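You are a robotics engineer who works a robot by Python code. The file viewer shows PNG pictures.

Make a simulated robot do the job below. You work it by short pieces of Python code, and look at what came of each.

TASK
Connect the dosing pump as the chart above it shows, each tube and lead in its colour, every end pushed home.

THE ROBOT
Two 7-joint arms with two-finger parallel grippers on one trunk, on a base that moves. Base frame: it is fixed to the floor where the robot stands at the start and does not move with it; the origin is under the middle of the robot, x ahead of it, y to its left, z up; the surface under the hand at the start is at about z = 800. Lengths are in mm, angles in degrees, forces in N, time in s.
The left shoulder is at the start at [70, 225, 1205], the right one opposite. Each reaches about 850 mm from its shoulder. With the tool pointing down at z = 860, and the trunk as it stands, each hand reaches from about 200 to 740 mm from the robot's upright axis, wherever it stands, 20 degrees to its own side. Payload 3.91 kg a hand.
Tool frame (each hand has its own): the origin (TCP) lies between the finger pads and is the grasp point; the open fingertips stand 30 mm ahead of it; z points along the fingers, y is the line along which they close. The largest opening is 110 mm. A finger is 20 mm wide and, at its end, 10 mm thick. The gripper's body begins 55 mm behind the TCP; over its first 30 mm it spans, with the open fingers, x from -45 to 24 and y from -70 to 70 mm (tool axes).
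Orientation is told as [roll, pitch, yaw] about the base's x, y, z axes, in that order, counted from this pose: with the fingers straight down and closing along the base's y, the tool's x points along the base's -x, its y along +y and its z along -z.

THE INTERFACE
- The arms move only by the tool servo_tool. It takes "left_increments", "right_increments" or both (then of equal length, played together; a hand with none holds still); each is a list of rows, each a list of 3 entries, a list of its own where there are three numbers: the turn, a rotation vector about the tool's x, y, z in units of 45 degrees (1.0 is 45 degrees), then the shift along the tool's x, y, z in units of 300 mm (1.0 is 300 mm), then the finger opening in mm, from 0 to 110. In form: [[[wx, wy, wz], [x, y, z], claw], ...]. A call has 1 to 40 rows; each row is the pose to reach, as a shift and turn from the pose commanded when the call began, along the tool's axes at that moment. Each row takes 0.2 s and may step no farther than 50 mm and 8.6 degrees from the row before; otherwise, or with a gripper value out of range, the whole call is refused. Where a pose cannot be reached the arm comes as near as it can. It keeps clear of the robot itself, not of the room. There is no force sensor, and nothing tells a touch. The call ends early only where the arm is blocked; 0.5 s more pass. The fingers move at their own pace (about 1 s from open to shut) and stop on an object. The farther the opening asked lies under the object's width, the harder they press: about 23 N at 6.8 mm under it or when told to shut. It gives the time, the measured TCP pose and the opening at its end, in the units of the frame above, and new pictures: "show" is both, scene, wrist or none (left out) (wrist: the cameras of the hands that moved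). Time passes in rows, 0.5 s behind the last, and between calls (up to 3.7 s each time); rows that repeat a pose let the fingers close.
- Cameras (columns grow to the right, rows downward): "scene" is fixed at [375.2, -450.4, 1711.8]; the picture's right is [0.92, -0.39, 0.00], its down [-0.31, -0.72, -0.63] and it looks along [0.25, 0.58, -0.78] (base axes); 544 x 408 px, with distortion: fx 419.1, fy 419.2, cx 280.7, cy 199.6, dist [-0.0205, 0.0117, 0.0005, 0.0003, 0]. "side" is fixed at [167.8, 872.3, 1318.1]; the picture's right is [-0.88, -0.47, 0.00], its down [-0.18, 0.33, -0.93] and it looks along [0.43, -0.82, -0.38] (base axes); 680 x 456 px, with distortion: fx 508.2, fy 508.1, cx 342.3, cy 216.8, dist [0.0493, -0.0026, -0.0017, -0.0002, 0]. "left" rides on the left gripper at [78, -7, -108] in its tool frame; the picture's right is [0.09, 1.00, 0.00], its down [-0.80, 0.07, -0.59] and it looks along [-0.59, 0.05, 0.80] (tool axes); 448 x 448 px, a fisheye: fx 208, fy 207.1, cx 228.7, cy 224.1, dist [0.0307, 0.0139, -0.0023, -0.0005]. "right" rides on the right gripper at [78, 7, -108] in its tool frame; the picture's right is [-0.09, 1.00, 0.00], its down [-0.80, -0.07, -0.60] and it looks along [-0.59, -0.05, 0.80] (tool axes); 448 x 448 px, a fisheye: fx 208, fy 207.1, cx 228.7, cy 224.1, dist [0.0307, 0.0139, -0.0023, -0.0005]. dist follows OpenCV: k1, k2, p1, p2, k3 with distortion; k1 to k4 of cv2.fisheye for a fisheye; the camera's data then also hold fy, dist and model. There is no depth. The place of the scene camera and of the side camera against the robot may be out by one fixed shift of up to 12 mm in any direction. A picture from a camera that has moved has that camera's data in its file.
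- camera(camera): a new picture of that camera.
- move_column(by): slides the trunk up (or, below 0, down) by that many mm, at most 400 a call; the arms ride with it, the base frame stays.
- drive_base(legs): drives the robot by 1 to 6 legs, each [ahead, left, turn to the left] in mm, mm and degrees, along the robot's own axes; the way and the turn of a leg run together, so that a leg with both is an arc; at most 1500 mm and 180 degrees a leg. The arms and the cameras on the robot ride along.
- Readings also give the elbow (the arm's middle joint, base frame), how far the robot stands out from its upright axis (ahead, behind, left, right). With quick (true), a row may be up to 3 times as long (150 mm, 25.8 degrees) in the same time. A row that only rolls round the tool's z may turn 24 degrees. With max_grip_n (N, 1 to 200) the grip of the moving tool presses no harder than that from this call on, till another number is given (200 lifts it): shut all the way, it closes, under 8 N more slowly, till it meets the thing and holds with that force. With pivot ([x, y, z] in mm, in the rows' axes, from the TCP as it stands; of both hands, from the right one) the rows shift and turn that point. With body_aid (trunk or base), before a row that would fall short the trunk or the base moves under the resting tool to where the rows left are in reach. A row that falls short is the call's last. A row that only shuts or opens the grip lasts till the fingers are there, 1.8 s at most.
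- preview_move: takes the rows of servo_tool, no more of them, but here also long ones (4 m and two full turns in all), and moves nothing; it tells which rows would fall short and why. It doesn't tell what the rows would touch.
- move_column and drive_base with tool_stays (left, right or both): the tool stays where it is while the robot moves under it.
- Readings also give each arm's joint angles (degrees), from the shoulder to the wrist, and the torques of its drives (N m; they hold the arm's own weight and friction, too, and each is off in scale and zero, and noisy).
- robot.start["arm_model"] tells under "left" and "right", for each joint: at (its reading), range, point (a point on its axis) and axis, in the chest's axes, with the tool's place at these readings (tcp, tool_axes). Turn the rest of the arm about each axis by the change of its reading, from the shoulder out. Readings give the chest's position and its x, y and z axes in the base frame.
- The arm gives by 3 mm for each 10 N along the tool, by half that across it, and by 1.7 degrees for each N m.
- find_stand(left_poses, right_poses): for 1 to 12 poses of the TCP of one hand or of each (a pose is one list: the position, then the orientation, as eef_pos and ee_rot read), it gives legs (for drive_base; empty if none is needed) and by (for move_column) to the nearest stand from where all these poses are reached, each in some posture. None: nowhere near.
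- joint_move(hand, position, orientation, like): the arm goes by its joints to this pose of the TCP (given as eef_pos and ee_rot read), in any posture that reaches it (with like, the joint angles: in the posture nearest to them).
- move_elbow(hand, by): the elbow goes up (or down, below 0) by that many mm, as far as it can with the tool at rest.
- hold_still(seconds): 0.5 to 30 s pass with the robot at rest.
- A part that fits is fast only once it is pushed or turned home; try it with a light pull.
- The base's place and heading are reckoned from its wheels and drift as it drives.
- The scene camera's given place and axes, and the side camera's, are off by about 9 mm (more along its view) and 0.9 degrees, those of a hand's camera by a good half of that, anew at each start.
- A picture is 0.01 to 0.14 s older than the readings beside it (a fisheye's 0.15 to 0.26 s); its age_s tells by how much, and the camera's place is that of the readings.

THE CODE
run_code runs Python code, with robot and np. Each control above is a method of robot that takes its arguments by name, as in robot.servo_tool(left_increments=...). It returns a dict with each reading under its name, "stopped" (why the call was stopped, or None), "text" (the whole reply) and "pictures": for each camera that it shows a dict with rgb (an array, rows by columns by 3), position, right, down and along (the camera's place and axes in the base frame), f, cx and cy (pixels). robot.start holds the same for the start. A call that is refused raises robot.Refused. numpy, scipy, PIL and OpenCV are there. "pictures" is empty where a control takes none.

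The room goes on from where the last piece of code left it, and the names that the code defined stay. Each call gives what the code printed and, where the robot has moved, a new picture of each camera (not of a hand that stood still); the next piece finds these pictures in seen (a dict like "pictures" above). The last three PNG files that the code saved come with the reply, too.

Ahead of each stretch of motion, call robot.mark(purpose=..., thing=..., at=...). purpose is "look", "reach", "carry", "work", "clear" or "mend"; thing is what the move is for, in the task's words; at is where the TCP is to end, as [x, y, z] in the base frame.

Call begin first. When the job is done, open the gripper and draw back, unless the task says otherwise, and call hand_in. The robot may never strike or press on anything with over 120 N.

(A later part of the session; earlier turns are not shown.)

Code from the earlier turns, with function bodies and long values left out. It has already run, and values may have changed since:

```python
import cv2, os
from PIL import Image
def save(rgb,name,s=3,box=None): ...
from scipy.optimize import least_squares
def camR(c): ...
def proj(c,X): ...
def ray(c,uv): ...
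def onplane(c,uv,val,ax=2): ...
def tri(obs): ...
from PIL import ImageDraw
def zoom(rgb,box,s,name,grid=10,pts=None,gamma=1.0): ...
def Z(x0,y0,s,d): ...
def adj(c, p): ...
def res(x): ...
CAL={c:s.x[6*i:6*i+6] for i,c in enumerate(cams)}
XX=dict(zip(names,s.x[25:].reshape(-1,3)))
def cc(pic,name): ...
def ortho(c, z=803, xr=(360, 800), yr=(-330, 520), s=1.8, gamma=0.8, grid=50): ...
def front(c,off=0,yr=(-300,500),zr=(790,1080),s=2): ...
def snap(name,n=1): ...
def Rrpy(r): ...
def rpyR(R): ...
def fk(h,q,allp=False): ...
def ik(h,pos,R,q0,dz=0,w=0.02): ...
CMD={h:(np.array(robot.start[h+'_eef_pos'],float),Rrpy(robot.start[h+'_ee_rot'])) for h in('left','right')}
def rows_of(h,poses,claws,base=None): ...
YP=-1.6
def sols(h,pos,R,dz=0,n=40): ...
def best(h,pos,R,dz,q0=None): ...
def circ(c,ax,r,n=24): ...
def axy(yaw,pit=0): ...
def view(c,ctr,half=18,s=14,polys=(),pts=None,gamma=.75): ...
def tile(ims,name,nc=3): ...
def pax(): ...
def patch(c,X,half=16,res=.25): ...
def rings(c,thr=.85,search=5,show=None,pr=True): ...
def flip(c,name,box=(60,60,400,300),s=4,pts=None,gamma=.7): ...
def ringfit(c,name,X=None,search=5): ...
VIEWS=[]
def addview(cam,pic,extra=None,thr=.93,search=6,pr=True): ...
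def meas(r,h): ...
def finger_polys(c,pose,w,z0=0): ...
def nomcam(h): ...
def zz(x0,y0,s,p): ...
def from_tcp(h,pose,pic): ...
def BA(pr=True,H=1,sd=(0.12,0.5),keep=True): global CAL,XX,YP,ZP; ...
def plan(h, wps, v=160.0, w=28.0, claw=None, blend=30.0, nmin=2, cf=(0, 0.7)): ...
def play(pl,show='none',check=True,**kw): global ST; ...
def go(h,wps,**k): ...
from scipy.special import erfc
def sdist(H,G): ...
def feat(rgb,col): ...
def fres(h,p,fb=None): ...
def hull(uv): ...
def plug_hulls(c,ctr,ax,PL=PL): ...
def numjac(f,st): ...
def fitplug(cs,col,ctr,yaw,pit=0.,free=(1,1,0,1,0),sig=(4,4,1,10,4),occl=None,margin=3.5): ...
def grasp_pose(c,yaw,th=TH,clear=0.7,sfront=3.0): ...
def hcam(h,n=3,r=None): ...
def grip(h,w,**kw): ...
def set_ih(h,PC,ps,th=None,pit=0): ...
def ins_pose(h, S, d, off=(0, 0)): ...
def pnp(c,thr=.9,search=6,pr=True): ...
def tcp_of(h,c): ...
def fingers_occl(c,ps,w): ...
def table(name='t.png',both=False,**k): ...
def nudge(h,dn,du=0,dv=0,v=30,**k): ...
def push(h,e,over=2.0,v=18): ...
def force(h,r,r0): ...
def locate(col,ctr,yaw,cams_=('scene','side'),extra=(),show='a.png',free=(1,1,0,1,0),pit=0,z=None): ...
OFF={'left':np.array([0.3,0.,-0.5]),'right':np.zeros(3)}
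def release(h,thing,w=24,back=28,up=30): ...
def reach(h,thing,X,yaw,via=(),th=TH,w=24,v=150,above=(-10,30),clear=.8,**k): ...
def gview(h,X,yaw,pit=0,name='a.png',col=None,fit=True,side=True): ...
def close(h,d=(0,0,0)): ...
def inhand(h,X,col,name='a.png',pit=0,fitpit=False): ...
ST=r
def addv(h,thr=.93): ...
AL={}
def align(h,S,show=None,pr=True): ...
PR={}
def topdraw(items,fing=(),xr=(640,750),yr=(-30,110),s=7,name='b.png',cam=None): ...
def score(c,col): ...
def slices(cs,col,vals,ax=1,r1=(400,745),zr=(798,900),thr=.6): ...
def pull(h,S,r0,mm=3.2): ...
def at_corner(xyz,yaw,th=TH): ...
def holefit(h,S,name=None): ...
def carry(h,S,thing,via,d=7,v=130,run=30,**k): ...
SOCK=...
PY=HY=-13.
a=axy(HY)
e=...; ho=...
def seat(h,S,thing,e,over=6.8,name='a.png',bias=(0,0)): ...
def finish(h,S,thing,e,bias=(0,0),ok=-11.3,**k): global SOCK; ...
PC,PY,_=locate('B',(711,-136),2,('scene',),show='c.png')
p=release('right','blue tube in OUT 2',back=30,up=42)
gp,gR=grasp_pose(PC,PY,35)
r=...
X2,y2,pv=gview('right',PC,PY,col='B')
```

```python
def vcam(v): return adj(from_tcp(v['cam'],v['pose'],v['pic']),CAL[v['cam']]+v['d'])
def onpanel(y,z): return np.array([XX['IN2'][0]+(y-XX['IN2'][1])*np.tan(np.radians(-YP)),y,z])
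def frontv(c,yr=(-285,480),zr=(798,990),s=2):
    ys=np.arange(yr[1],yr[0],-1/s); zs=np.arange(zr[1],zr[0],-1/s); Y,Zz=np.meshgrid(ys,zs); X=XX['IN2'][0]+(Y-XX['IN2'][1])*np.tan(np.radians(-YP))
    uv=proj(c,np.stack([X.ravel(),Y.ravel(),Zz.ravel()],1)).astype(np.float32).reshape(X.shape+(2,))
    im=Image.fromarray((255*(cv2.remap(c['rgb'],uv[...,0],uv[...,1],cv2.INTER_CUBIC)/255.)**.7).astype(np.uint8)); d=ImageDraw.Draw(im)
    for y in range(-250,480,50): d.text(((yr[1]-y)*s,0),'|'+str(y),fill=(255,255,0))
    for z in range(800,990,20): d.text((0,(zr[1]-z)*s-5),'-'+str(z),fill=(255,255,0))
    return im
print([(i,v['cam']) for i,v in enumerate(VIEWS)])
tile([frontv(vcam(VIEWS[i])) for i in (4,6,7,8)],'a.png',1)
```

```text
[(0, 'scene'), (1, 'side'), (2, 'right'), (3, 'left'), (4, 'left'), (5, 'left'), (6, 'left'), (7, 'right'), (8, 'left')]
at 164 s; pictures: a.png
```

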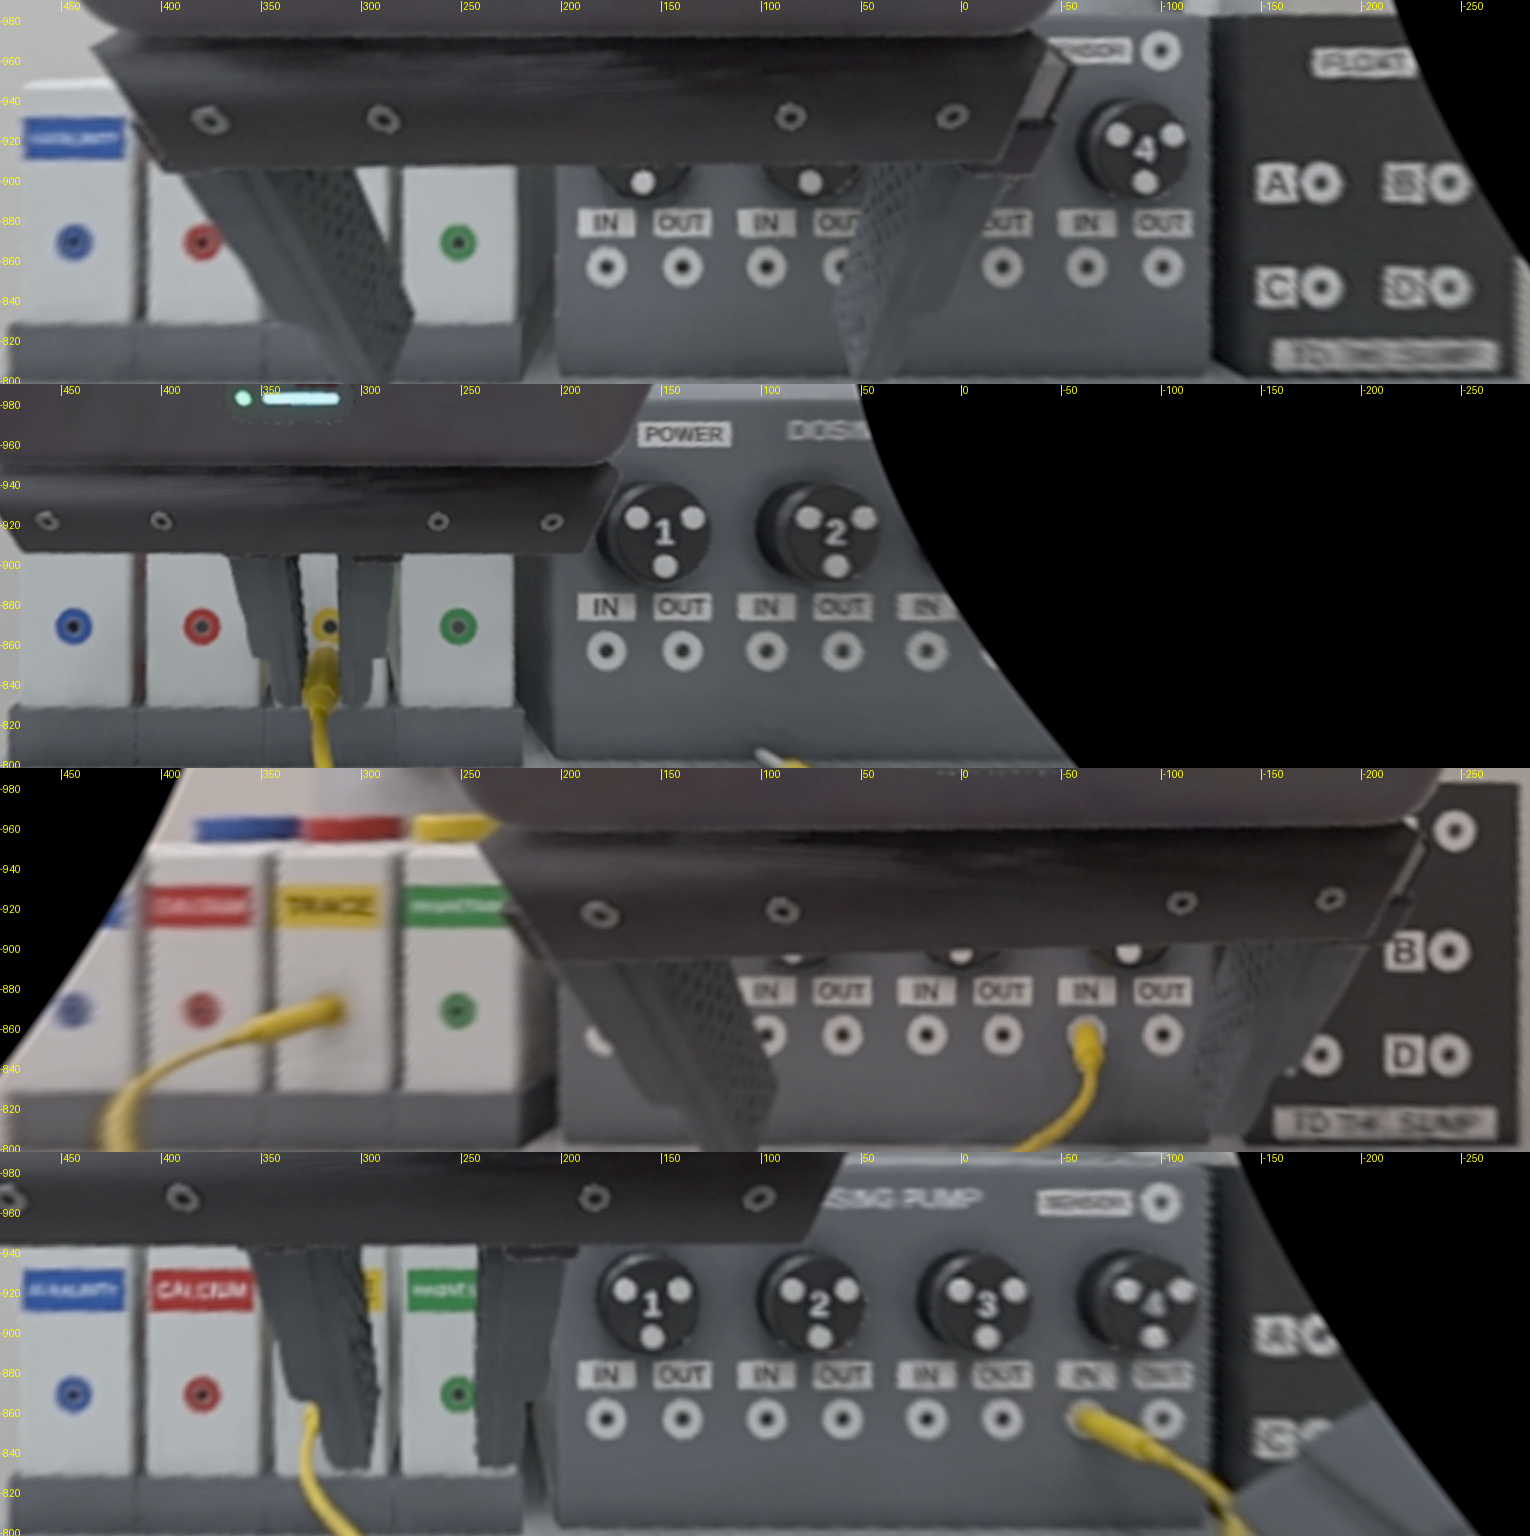

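```python
def rpatch(c,X,w,h,res=.5):
    n,u,v=pax(); U,V=np.meshgrid(-np.arange(-w,w+1e-6,res),-np.arange(-h,h+1e-6,res))
    uv=proj(c,X+U.ravel()[:,None]*u+V.ravel()[:,None]*v).astype(np.float32).reshape(U.shape+(2,))
    return cv2.remap(c['rgb'].astype(np.float32).mean(2),uv[...,0],uv[...,1],cv2.INTER_CUBIC)
LM={}
def addlm(nm,y,z,w,h,c): X=onpanel(y,z); LM[nm]=(X,w,h,rpatch(c,X,w,h))
V={i:vcam(VIEWS[i]) for i in(4,6,7,8)}
for n,i in dict(IN1=4,OUT1=4,IN2=4,OUT2=7,IN3=7,OUT3=7,IN4=7,OUT4=7).items(): addlm('l'+n,XX[n][1],879,17,9.5,V[i])
for a_ in (('lA',-157,898.7,12,13,4),('lB',-222,898.7,11,13,7),('lC',-157,846.7,12,13,4),('lD',-221,846.7,12,13,7),('s1',-170,813,16,10,7),('s2',-208,813,18,10,7),('s3',-252,813,19,10,7),('lALK',444,921,27,14,8),('lCAL',381,921,25,14,8),('lTRA',316,921,27,14,7),('lMAG',262,921,18,14,8),('lPOW',138,965,26,9,6),('lSEN',-62,965,26,9,8),('lFLO',-196,959,23,10,4)): addlm(*a_[:5],V[a_[5]])
def marks(c,thr=.9,S=5):
    out={}; n,u,v=pax()
    for nm,(X,w,h,T) in LM.items():
        uv=proj(c,X)[0]
        if np.hypot(uv[0]-c['cx'],uv[1]-c['cy'])>218 and c['model']=='fisheye': continue
        sc=cv2.matchTemplate(rpatch(c,X,w+S,h+S),T,cv2.TM_CCOEFF_NORMED); i,j=np.unravel_index(np.argmax(sc),sc.shape)
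        if sc[i,j]<thr or not(0<i<sc.shape[0]-1 and 0<j<sc.shape[1]-1): continue
        di=.5*(sc[i-1,j]-sc[i+1,j])/(sc[i-1,j]-2*sc[i,j]+sc[i+1,j]); dj=.5*(sc[i,j-1]-sc[i,j+1])/(sc[i,j-1]-2*sc[i,j]+sc[i,j+1])
        out[nm]=(X,proj(c,X-((j+dj)*.5-S)*u-((i+di)*.5-S)*v)[0])
    return out
def pnp(c,thr=.93,search=6,pr=True):
    for it in range(2):
        o=rings(c,thr=thr,search=search,pr=False); m=marks(c); ns=list(o)+list(m)
        if not ns: print('no landmarks'); return c
        X=np.array([XX[n] for n in o]+[a[0] for a in m.values()]); uv=np.array([o[n][0] for n in o]+[a[1] for a in m.values()]); sg=np.r_[[.12]*len(o),[.22]*len(m)][:,None]
        f=lambda p:np.r_[((proj(adj(c,p),X)-uv)/sg).ravel(),p[:3]/.17,p[3:]/1.2]
        s=least_squares(f,np.zeros(6),loss='soft_l1'); c=adj(c,s.x)
    AL['n']=ns
    if pr: print('pnp',ns,'res px',np.round((s.fun[:-6].reshape(-1,2)*sg),2).tolist())
    return c
_fit0=fitplug
def othermask(c,col):
    m=np.zeros(c['rgb'].shape[:2],np.uint8)
    for o,k in (('Y',.07),('R',.06),('G',.04),('B',.05)):
        if o!=col: m|=((feat(c['rgb'],o)>k)&((feat(c['rgb'],o)>feat(c['rgb'],col)) if col in'YRGB' else True)).astype(np.uint8)
    return cv2.dilate(m,np.ones((3,3),np.uint8))>0
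def fitplug(cs,col,ctr,yaw,pit=0.,free=(1,1,0,1,0),sig=(4,4,1,10,4),occl=None,margin=3.5):
    ctr=np.array(ctr,float); x=np.zeros(5); fi=np.where(free)[0]; sig=np.array(sig,float); OM=[othermask(c,col) for c in cs]; FE=[feat(c['rgb'],col) for c in cs]
    for it in range(3):
        D=[]; c0=ctr+x[:3]; a0=axy(yaw+x[3],pit+x[4])
        for ic,c in enumerate(cs):
            H=plug_hulls(c,c0,a0); A=np.vstack(H); lo=np.floor(A.min(0)-6).astype(int); hi=np.ceil(A.max(0)+6).astype(int)
            lo=np.maximum(lo,0); hi=np.minimum(hi,[c['rgb'].shape[1]-1,c['rgb'].shape[0]-1])
            U,V_=np.meshgrid(np.arange(lo[0],hi[0]),np.arange(lo[1],hi[1])); G=np.c_[U.ravel(),V_.ravel()].astype(float)
            sb=sdist(H[0],G); m=(sb<margin)&~OM[ic][V_.ravel(),U.ravel()]
            tail=hull(proj(c,np.r_[circ(c0-a0*19,a0,3.),circ(c0-a0*45,a0,5)]))
            m&=~((sdist(tail,G)<1)&(sb>-1.5))
            if occl is not None and occl[ic]:
                for Ho in occl[ic]: m&=sdist(Ho,G)>1.0
            G=G[m]; D.append((c,G,FE[ic][G[:,1].astype(int),G[:,0].astype(int)]))
        def res(z):
            y=x.copy(); y[fi]=z; r=[]
            for c,G,f in D:
                H=plug_hulls(c,ctr+y[:3],axy(yaw+y[3],pit+y[4])); mk=.5*erfc(np.minimum(sdist(H[0],G),sdist(H[2],G))/1.6)
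                A=np.c_[mk,np.ones(len(mk))]; k_=np.linalg.lstsq(A,f,rcond=None)[0]; r.append((f-A@k_)/max(k_[0],.02)/0.25)
            return np.concatenate(r+[z/sig[fi]])
        s=least_squares(res,x[fi],jac=numjac(res,np.array([.1,.1,.1,.4,.4])[fi]),loss='soft_l1',max_nfev=15); x[fi]=s.x
    return ctr+x[:3],yaw+x[3],pit+x[4],float(np.sqrt(np.mean(s.fun**2)))
c=pnp(hcam('right')[0]); cl=pnp(hcam('left')[0])
X2,y2,pv=gview('right',PC,PY,col='B')
```

```text
pnp ['lOUT2', 's3'] res px [[-0.0, -0.0], [0.0, 0.0]]
pnp ['ALK', 'IN1', 'IN2', 'IN3', 'lIN1', 'lOUT1', 'lIN2', 'lOUT2', 'lIN3', 'lOUT3', 'lIN4', 'lOUT4', 'lALK'] res px [[0.01, 0.02], [-0.01, -0.01], [-0.02, 0.03], [-0.01, -0.02], [-0.06, 0.04], [0.02, -0.02], [0.06, 0.11], [0.08, -0.07], [0.05, -0.06], [-0.01, -0.01], [-0.01, -0.02], [-0.03, 0.04], [-0.01, -0.08]]
vis-cmd [ 0.59 -0.94 -0.82] | tip over table 0.68 | plug centre ahead of tip 7.4, left 0.0, yaw diff -3.4 | moved [ 0.92 -0.12  0.  ]
at 164 s; pictures: a.png
```

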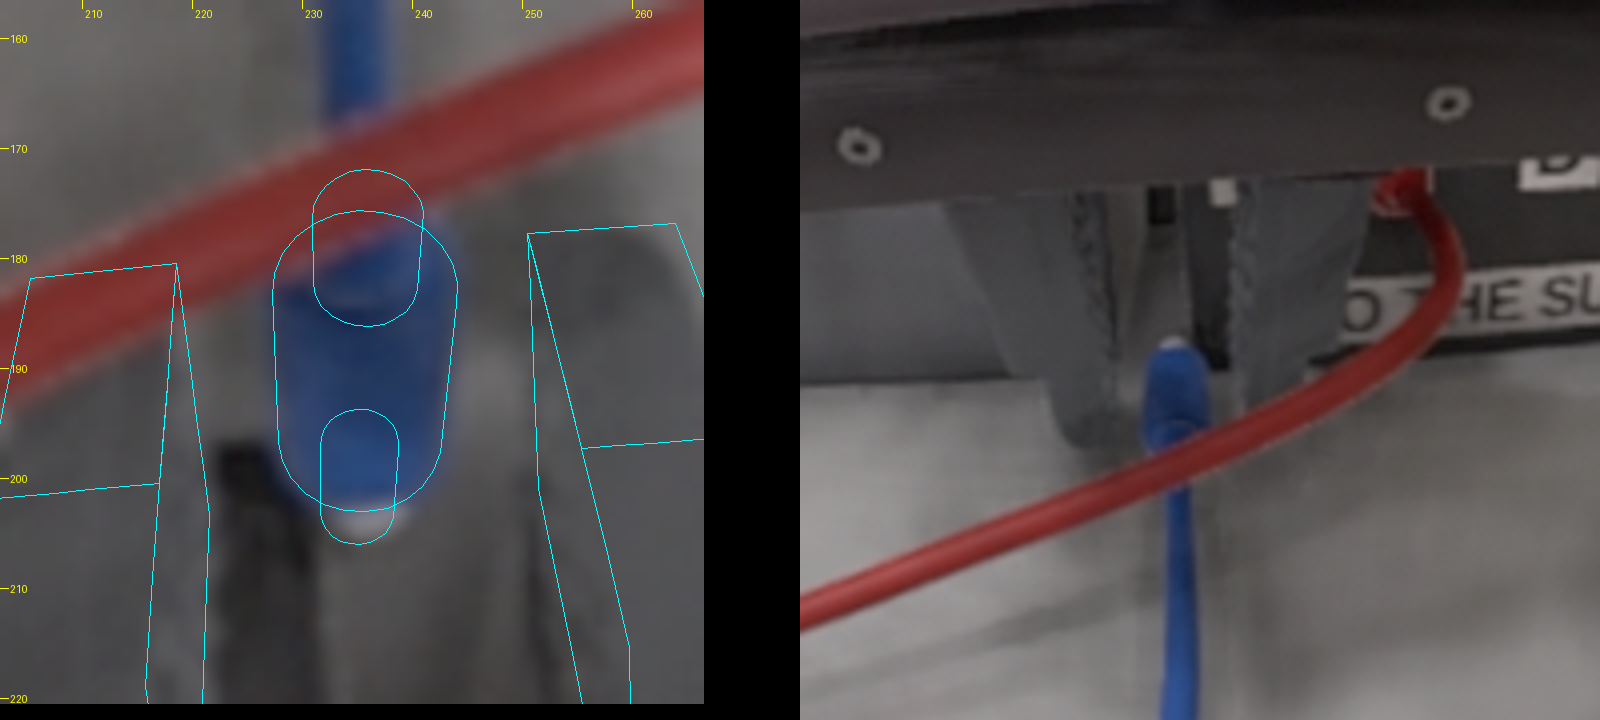

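```python
r=close('right',(-1,0,0))
inhand('right',PC+[.3,0,0],'B',name='c.png')
if 11<r['right_width']<12.3:
    OFF['right']=np.array([0,-1.2,-.8]); p0=CMD['right'][0]
    r=carry('right','A','blue tube to port A',[(p0+[-22,0,30],None),(p0+[-35,-12,85],None)],v=100,run=18)
    e=align('right','A','a.png'); ho=holefit('right','A'); print(AL['n']); table('b.png',xr=(380,780))
```

```text
right t 164.5 at [ 693.3 -138.4  831.1] err [ 0.26  0.4  -0.12] rot err [0.08 0.   0.02] w 11.8 q [48, 22, -48, 67, -41, -50, 80]
fit dz 0.49 pitch 0.0 err 0.40 vis-cmd [ 0.89 -0.89 -0.83]
in hand [ 0.5   0.   29.52] 34.95775685204295
right t 167.0 at [ 682.1 -176.2  925.1] err [-0.04  1.41  0.98] rot err [-0.17 -0.04 -0.18] w 11.8 q [49, 24, -32, 76, -64, -61, 92]
tip: before panel 6.97 left 0.74 up 0.62 | yaw err -0.03 pitch 0.01 | vis-cmd [ 0.06 -0.34 -0.18]
hole offset left 0.04 up -0.11 r 3.93 rms 4.6 n 966
['IN2', 'IN3', 'OUT4', 'B', 'lOUT2', 'lIN3', 'lOUT3', 'lIN4', 'lOUT4', 'lC', 'lD']
at 167 s; pictures: scene, right, side, c.png, a.png, b.png
```

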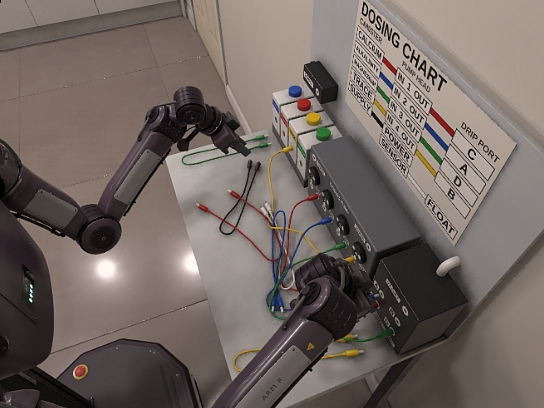

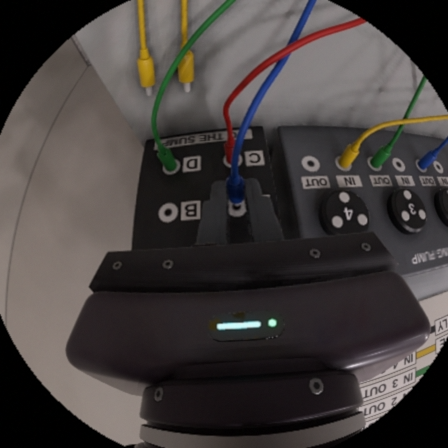

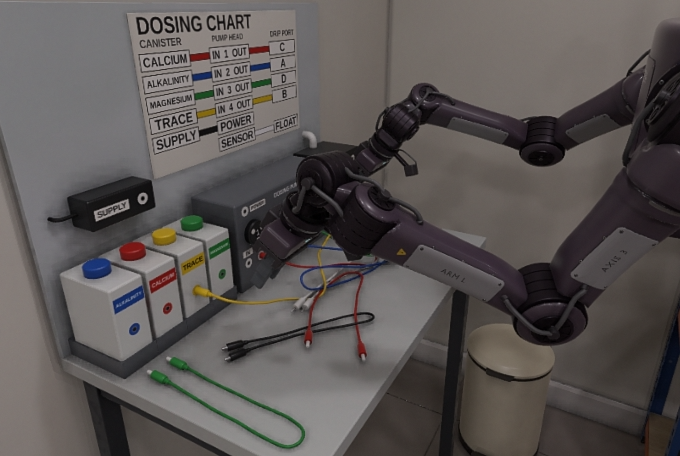

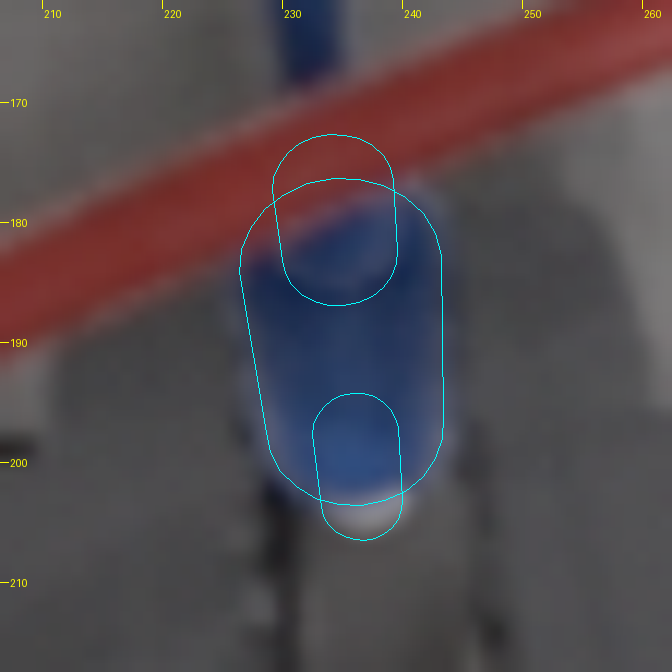

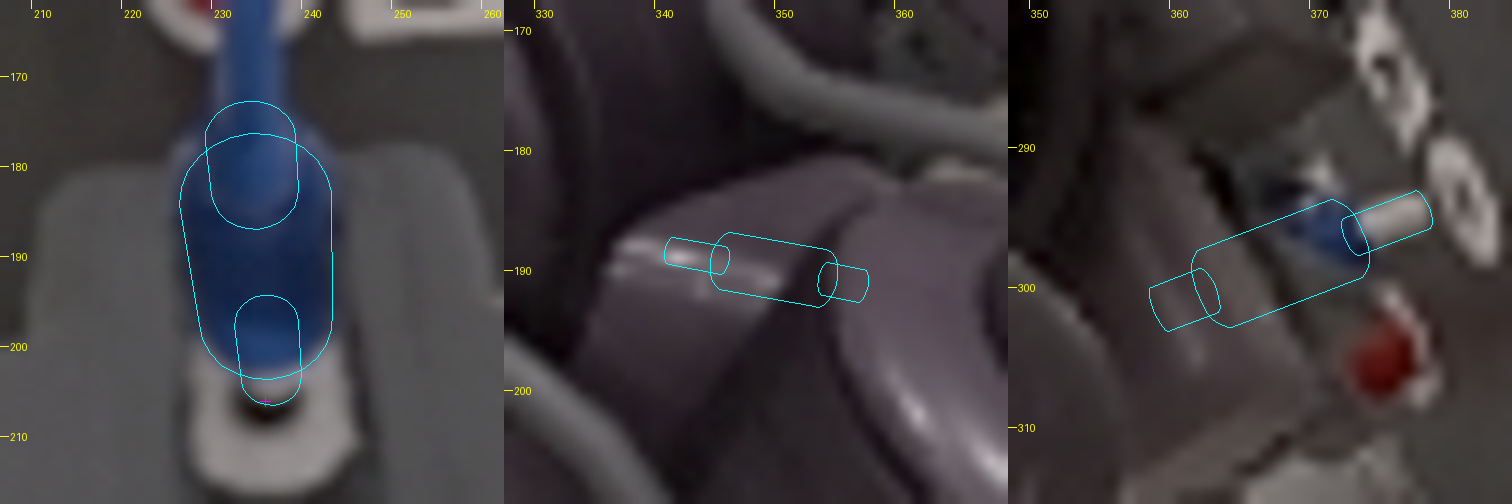

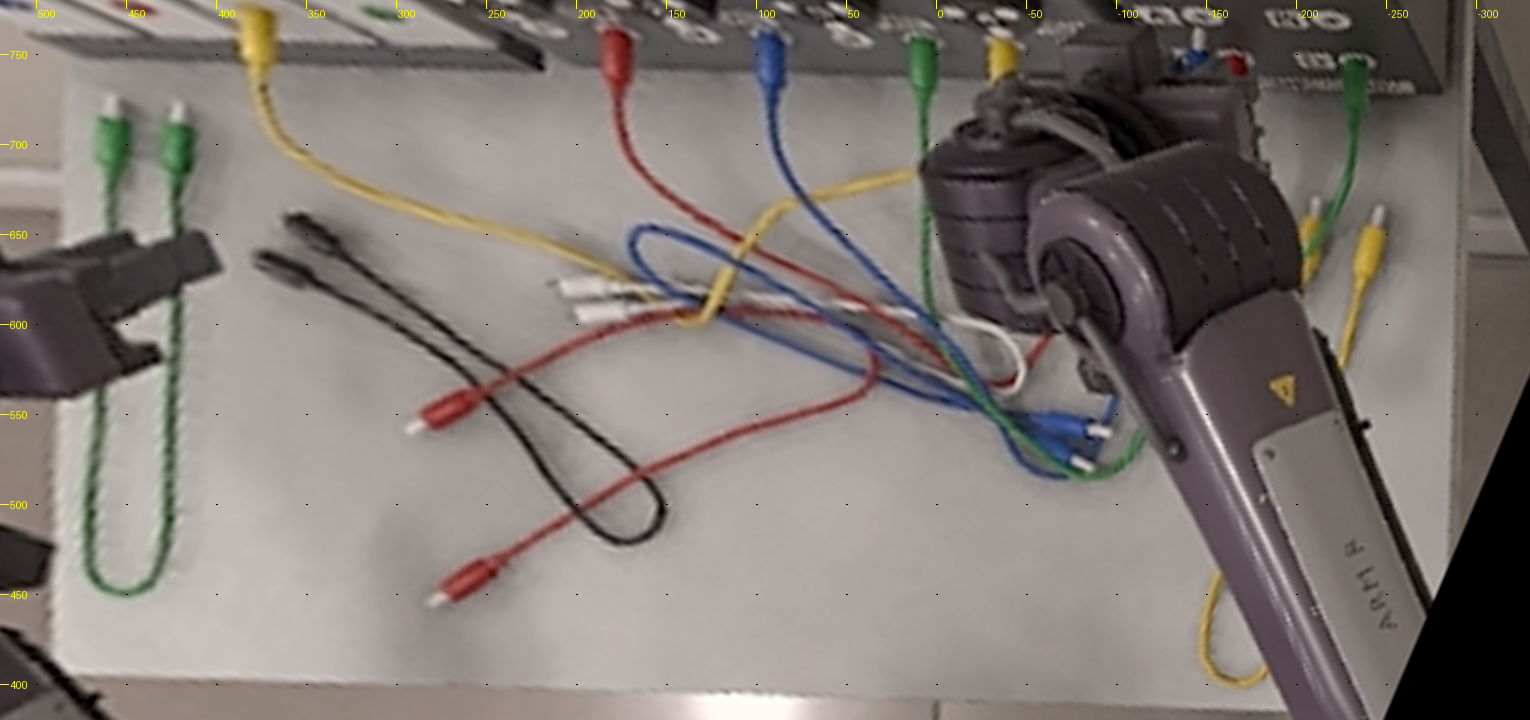

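```python
e1,r0=finish('right','A','blue tube in port A',e,bias=-ho+[-.2,-.5])
cr=pnp(hcam('right')[0],pr=False); s2=cc(snap('scene',3)[0],'scene')
slices([s2,cr],'G',range(-245,-170,6),r1=(580,720),zr=(800,860))
for n in('Y2a','Y2b'): PR[n]=locate(n[0],PR[n][0],PR[n][1],('scene',),[cr],show=None)
flip(cr,'b.png',(40,0,448,240),3)
```

```text
right t 169.1 at [ 701.4 -178.6  924.7] err [-6.47  0.34  0.81] rot err [-0.39  0.77  0.05] w 11.6 q [52, 22, -34, 69, -60, -59, 87]
tip: before panel -12.33 left 0.34 up -0.00 | yaw err 0.10 pitch -0.81 | vis-cmd [-6.05 -0.03 -0.  ]
push force [19.82  0.68 -1.13]
right t 170.1 at [ 701.2 -178.5  925.6] err [2.64 0.14 1.71] rot err [-0.09 -0.14 -0.12] w 11.6 q [52, 23, -35, 72, -60, -58, 89]
tip: before panel -12.21 left 0.35 up 0.11 | yaw err -0.11 pitch 0.03 | vis-cmd [ 2.78 -0.23 -0.48]
pulled by 9.3, give 2.7, force [-3.22  1.24  0.34] moved out 0.12
G {-245: [(708, 846)], -239: [(668, 843), (711, 848)], -233: [(655, 839)], -227: [(647, 837)], -221: [(639, 832)], -215: [(632, 832)], -209: [], -203: [], -197: [], -191: [], -185: [], -179: [], -173: []}
plug [ 644.92 -208.36  805.41] yaw -11.7 pitch 0.0 err 0.60
plug [ 639.91 -241.28  805.41] yaw -15.4 pitch 0.0 err 0.42
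at 170 s; pictures: scene, right, side, a.png, b.png
```

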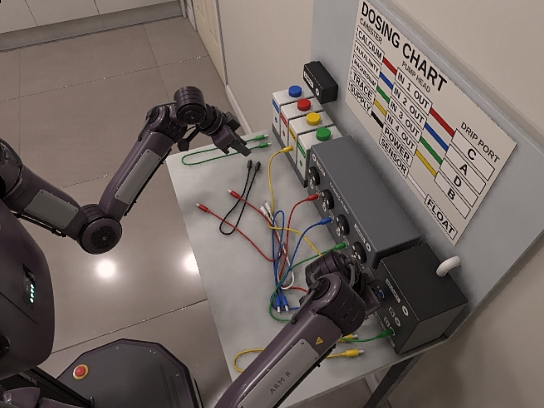

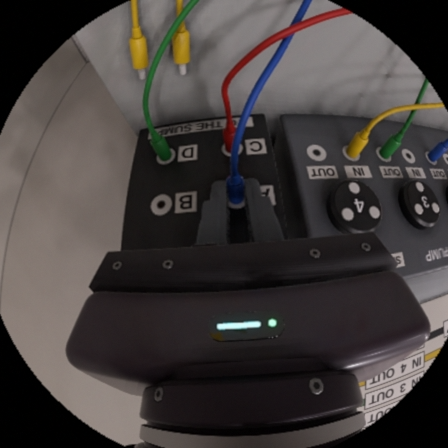

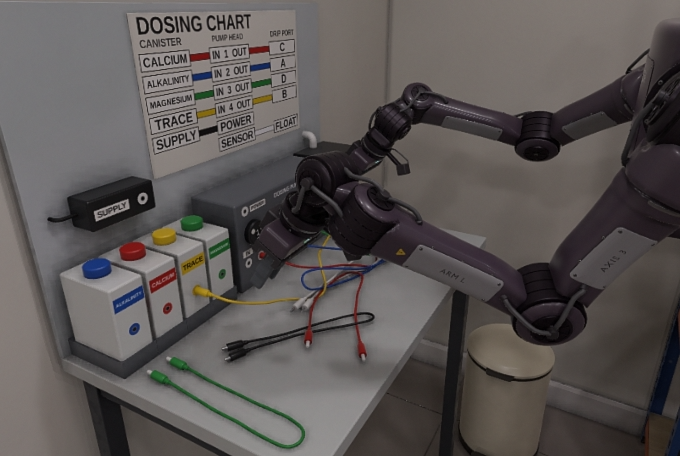

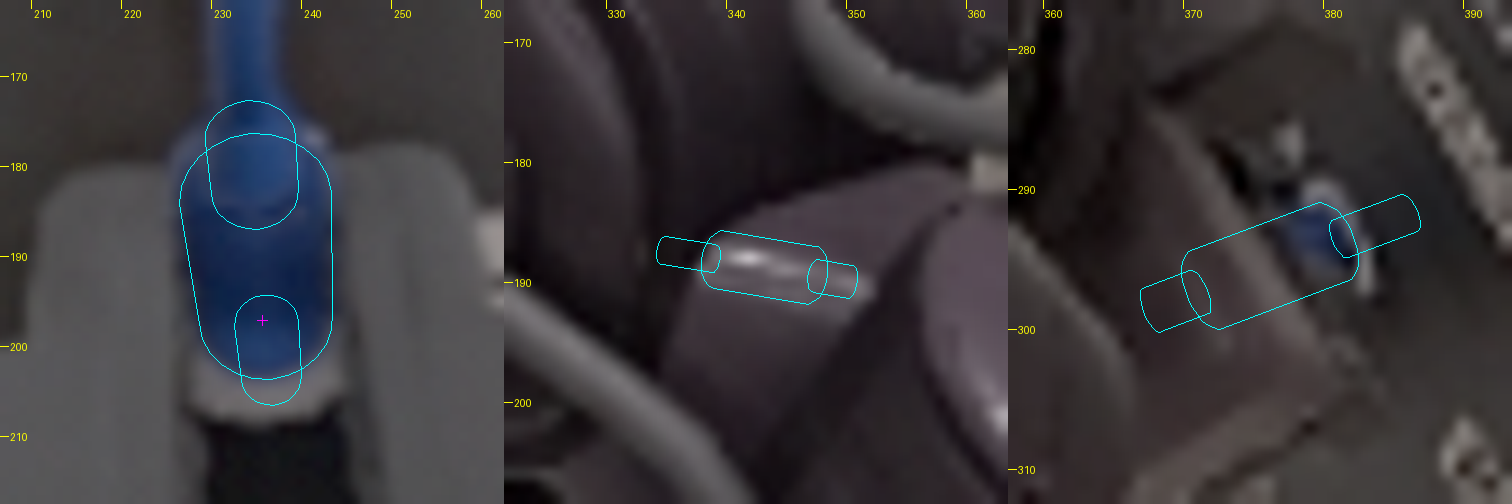

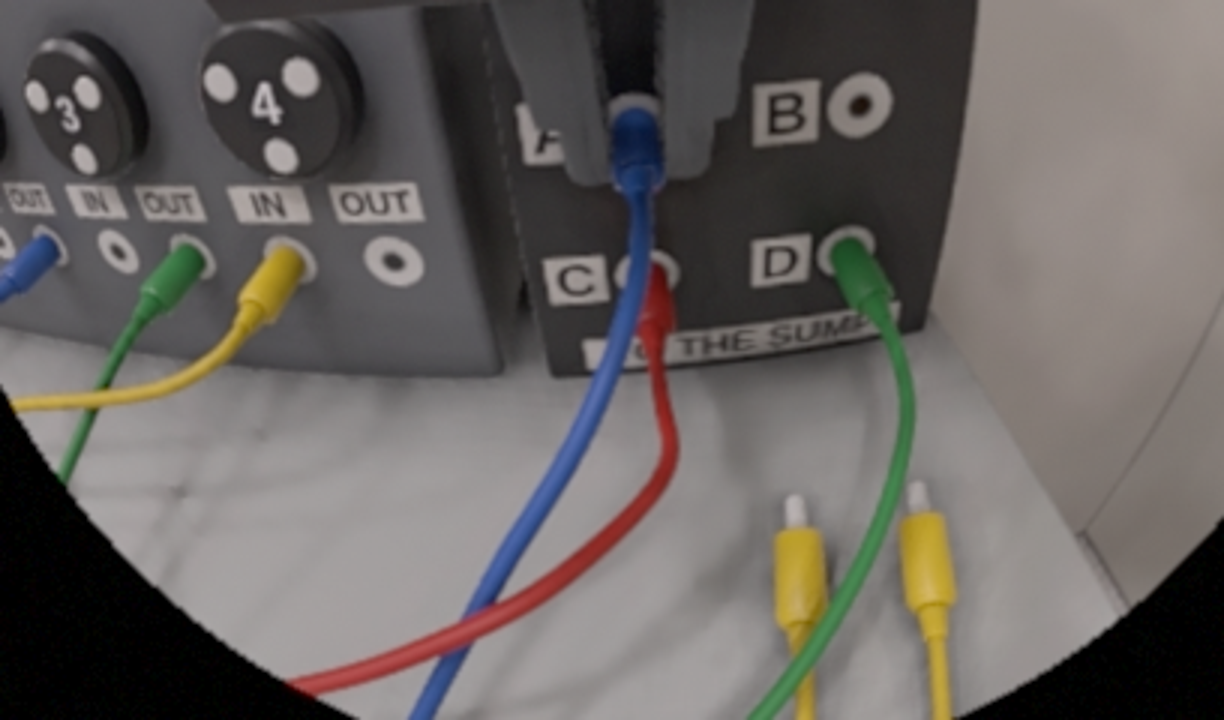

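```python
PC,PY,_=PR['Y2b']; HY=-14.
p=release('right','blue tube in port A',back=28,up=35)
OFF['right']=np.array([-.8,-1.1,-.6]); o=OFF['right']
gp,gR=grasp_pose(PC,HY,clear=.9); a=axy(HY)
robot.mark(purpose='reach',thing='yellow tube, end for OUT 4',at=[float(v) for v in gp])
ent=gp-o-a*13+[0,0,4]
r=go('right',[(p,None),(ent-gR@[0,0,75],gR),(ent,gR),(gp-o,gR)],v=110,claw=20,blend=14,hold=1)
X2,y2,pv=gview('right',PC,PY,col='Y'); print(AL['n'])
```

```text
right t 171.2 at [ 698.1 -179.2  924.3] err [-0.46 -0.56  0.41] rot err [-0.09 -0.14 -0.12] w 23.8 q [52, 24, -35, 72, -60, -58, 89]
right t 174.7 at [ 625.3 -236.1  831.3] err [-0.15  0.28 -0.22] rot err [ 0.08 -0.02  0.35] w 19.5 q [40, 37, -43, 84, -54, -57, 104]
vis-cmd [-0.31 -0.44 -0.9 ] | tip over table 0.61 | plug centre ahead of tip 6.7, left -1.3, yaw diff -1.0 | moved [-0.84 -0.33  0.  ]
['lIN4', 's1']
at 175 s; pictures: scene, right, side, a.png
```

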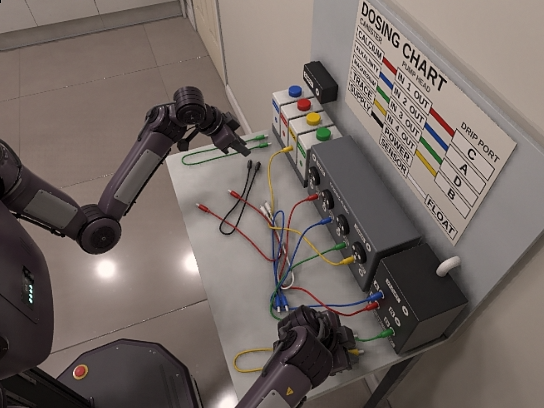

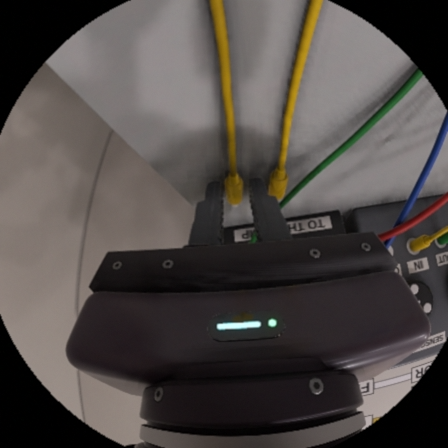

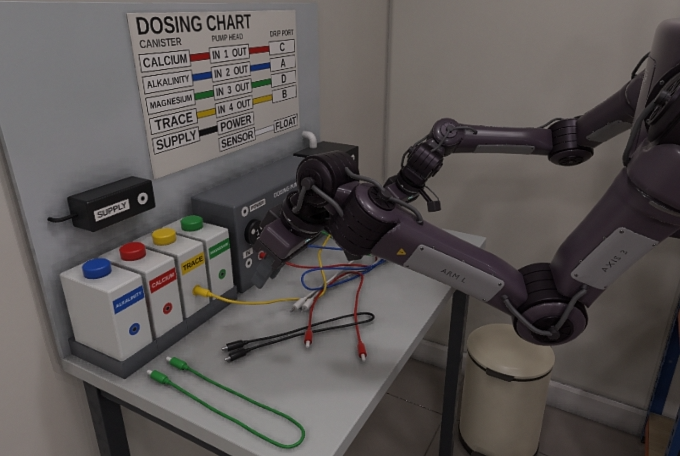

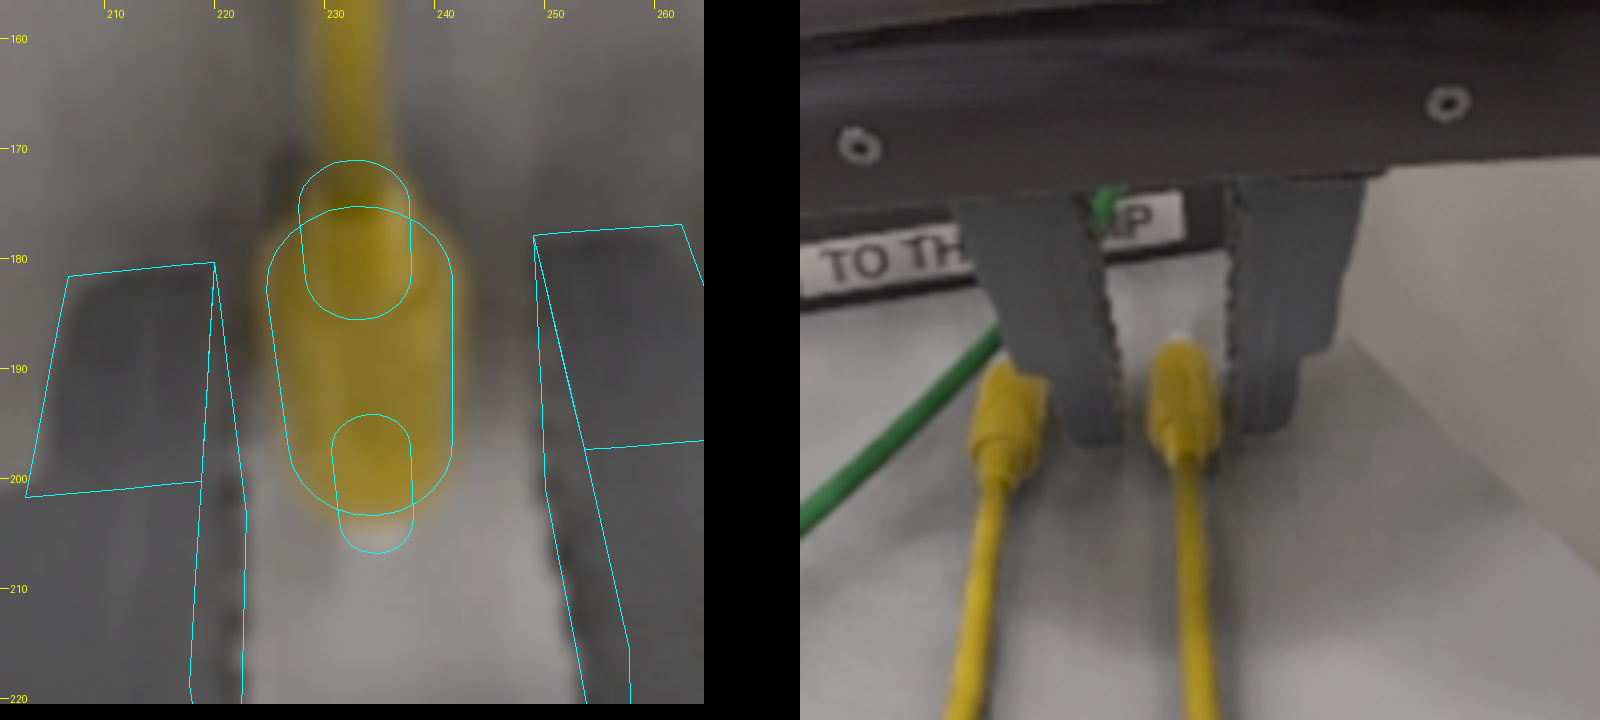

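```python
r=close('right',-a*1.+np.array([0,-.8,0]))
inhand('right',(X2+PC)/2,'Y',name='c.png')
if 11<r['right_width']<12.3:
    OFF['right']=np.array([.5,-.6,-.4])
    r=carry('right','OUT4','yellow tube to OUT 4',[at_corner((617,-243,812),HY),at_corner((598,-222,884),-8),at_corner((622,-125,886),YP)],v=125,run=25)
    e=align('right','OUT4','a.png'); ho=holefit('right','OUT4'); print(AL['n']); table('b.png',xr=(380,780))
```

```text
right t 175.6 at [ 624.1 -238.   832. ] err [-0.38 -1.06  0.48] rot err [ 0.11  0.08 -0.05] w 11.7 q [40, 37, -43, 84, -54, -57, 104]
fit dz -0.05 pitch 0.0 err 0.33 vis-cmd [ 0.51 -1.61 -0.68]
in hand [ 1.44  0.   29.41] 32.89584636405838
right t 179.7 at [ 684.7 -100.   882.8] err [-1.22 -0.77  0.24] rot err [ 0.17  0.09 -0.06] w 11.7 q [58, 19, -54, 67, -58, -53, 103]
tip: before panel 7.68 left 0.47 up -0.30 | yaw err 0.02 pitch -0.10 | vis-cmd [-0.12 -0.13 -0.63]
hole offset left -0.17 up -0.03 r 3.90 rms 3.0 n 1079
['IN2', 'IN3', 'B', 'lOUT1', 'lIN2', 'lOUT2', 'lIN3', 'lOUT3', 'lC', 's1', 's3']
at 180 s; pictures: scene, right, side, c.png, a.png, b.png
```

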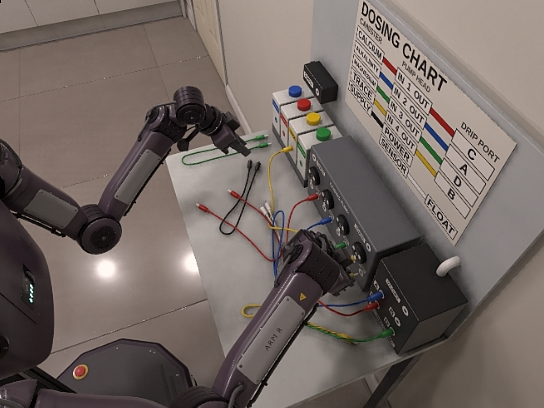

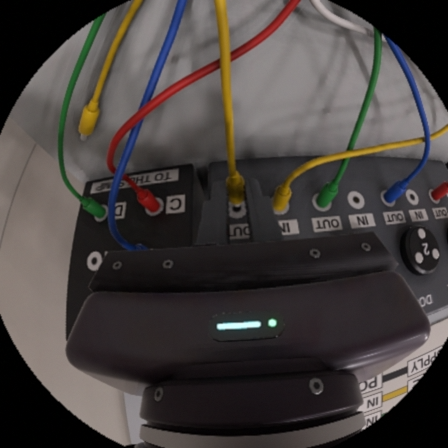

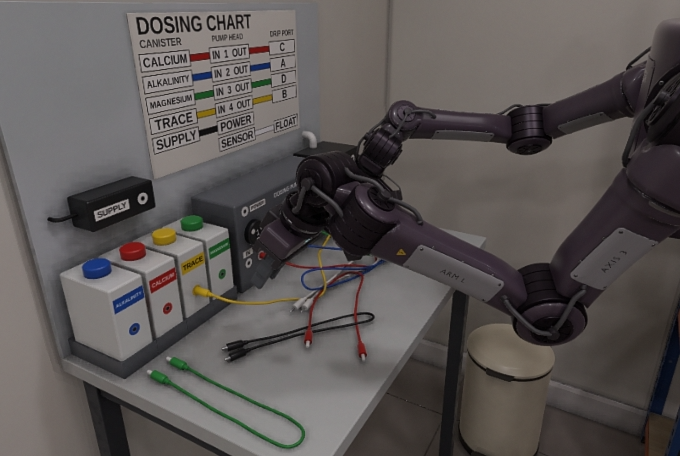

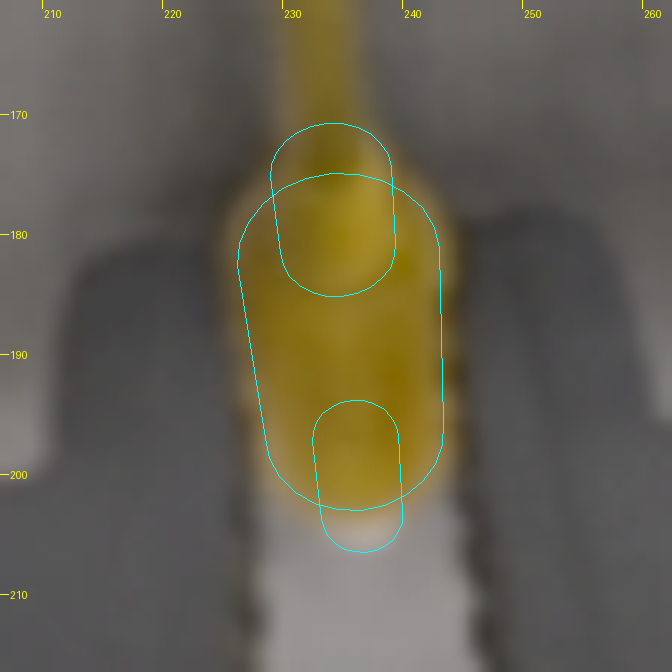

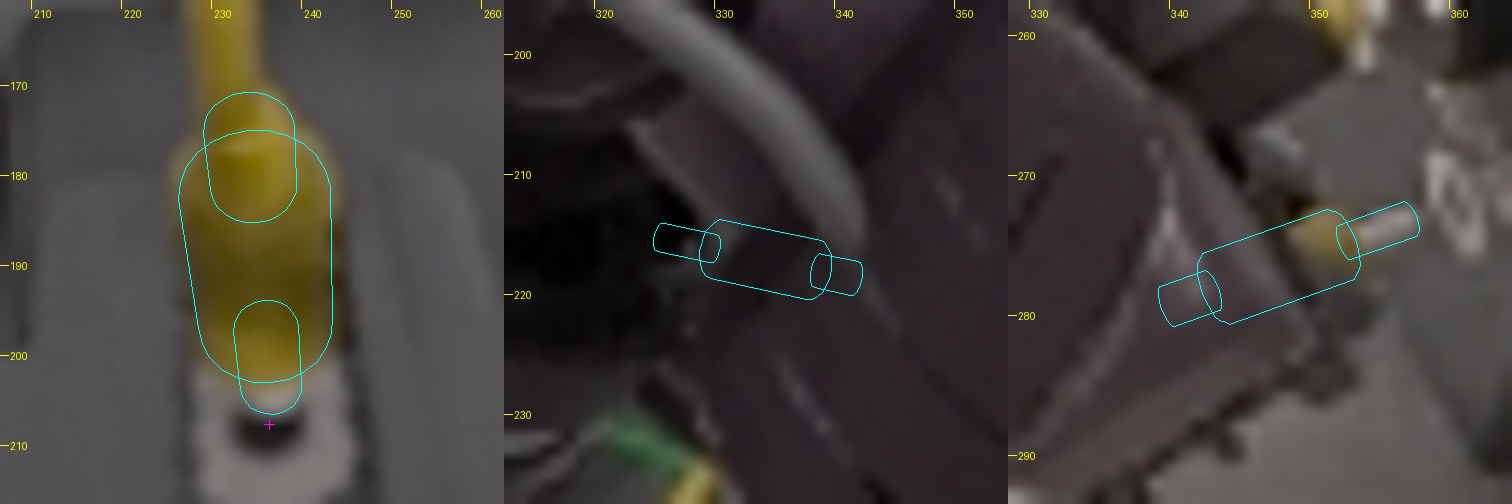

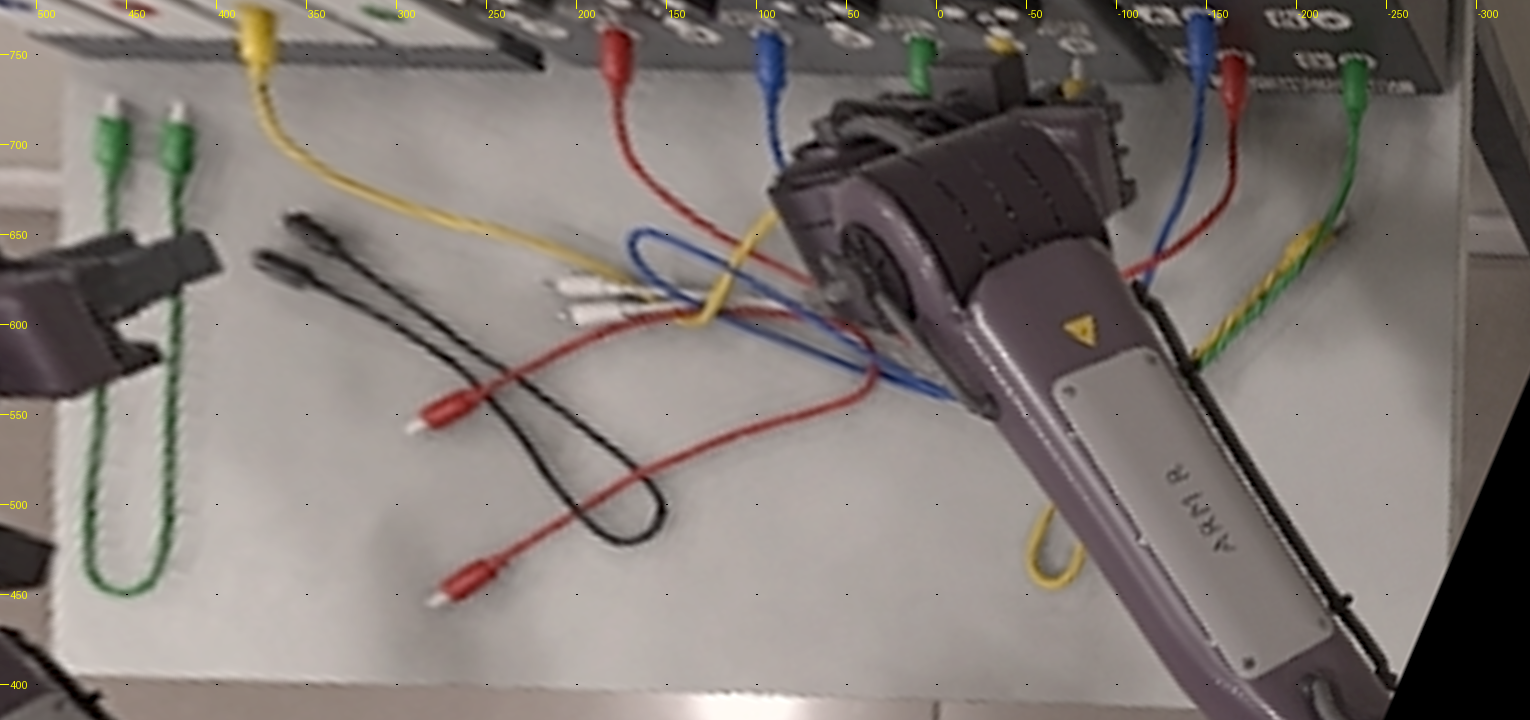

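```python
print(e,ho)
e1,r0=finish('right','OUT4','yellow tube in OUT 4',e,bias=-ho)
print(e1)
```

```text
[ 7.68  0.47 -0.3 ] [-0.17 -0.03]
right t 181.6 at [707.2 -99.7 882.9] err [-5.17  1.03  0.08] rot err [0.11 0.79 0.29] w 11.7 q [61, 16, -54, 58, -56, -50, 98]
tip: before panel -12.87 left 0.06 up -0.82 | yaw err 0.36 pitch -0.84 | vis-cmd [-5.71  0.11 -0.91]
push force [15.51 -1.5  -0.3 ]
right t 182.4 at [706.7 -99.7 882.5] err [ 3.12  0.75 -0.32] rot err [ 0.25 -0.11  0.1 ] w 11.7 q [60, 17, -54, 61, -55, -51, 99]
tip: before panel -12.97 left 0.01 up -0.68 | yaw err 0.27 pitch -0.25 | vis-cmd [ 2.9  -0.24 -1.17]
pulled by 8.8, give 3.0, force [-4.38 -2.77  0.54] moved out -0.09
[-12.87   0.06  -0.82]
at 182 s; pictures: scene, right, side, a.png
```

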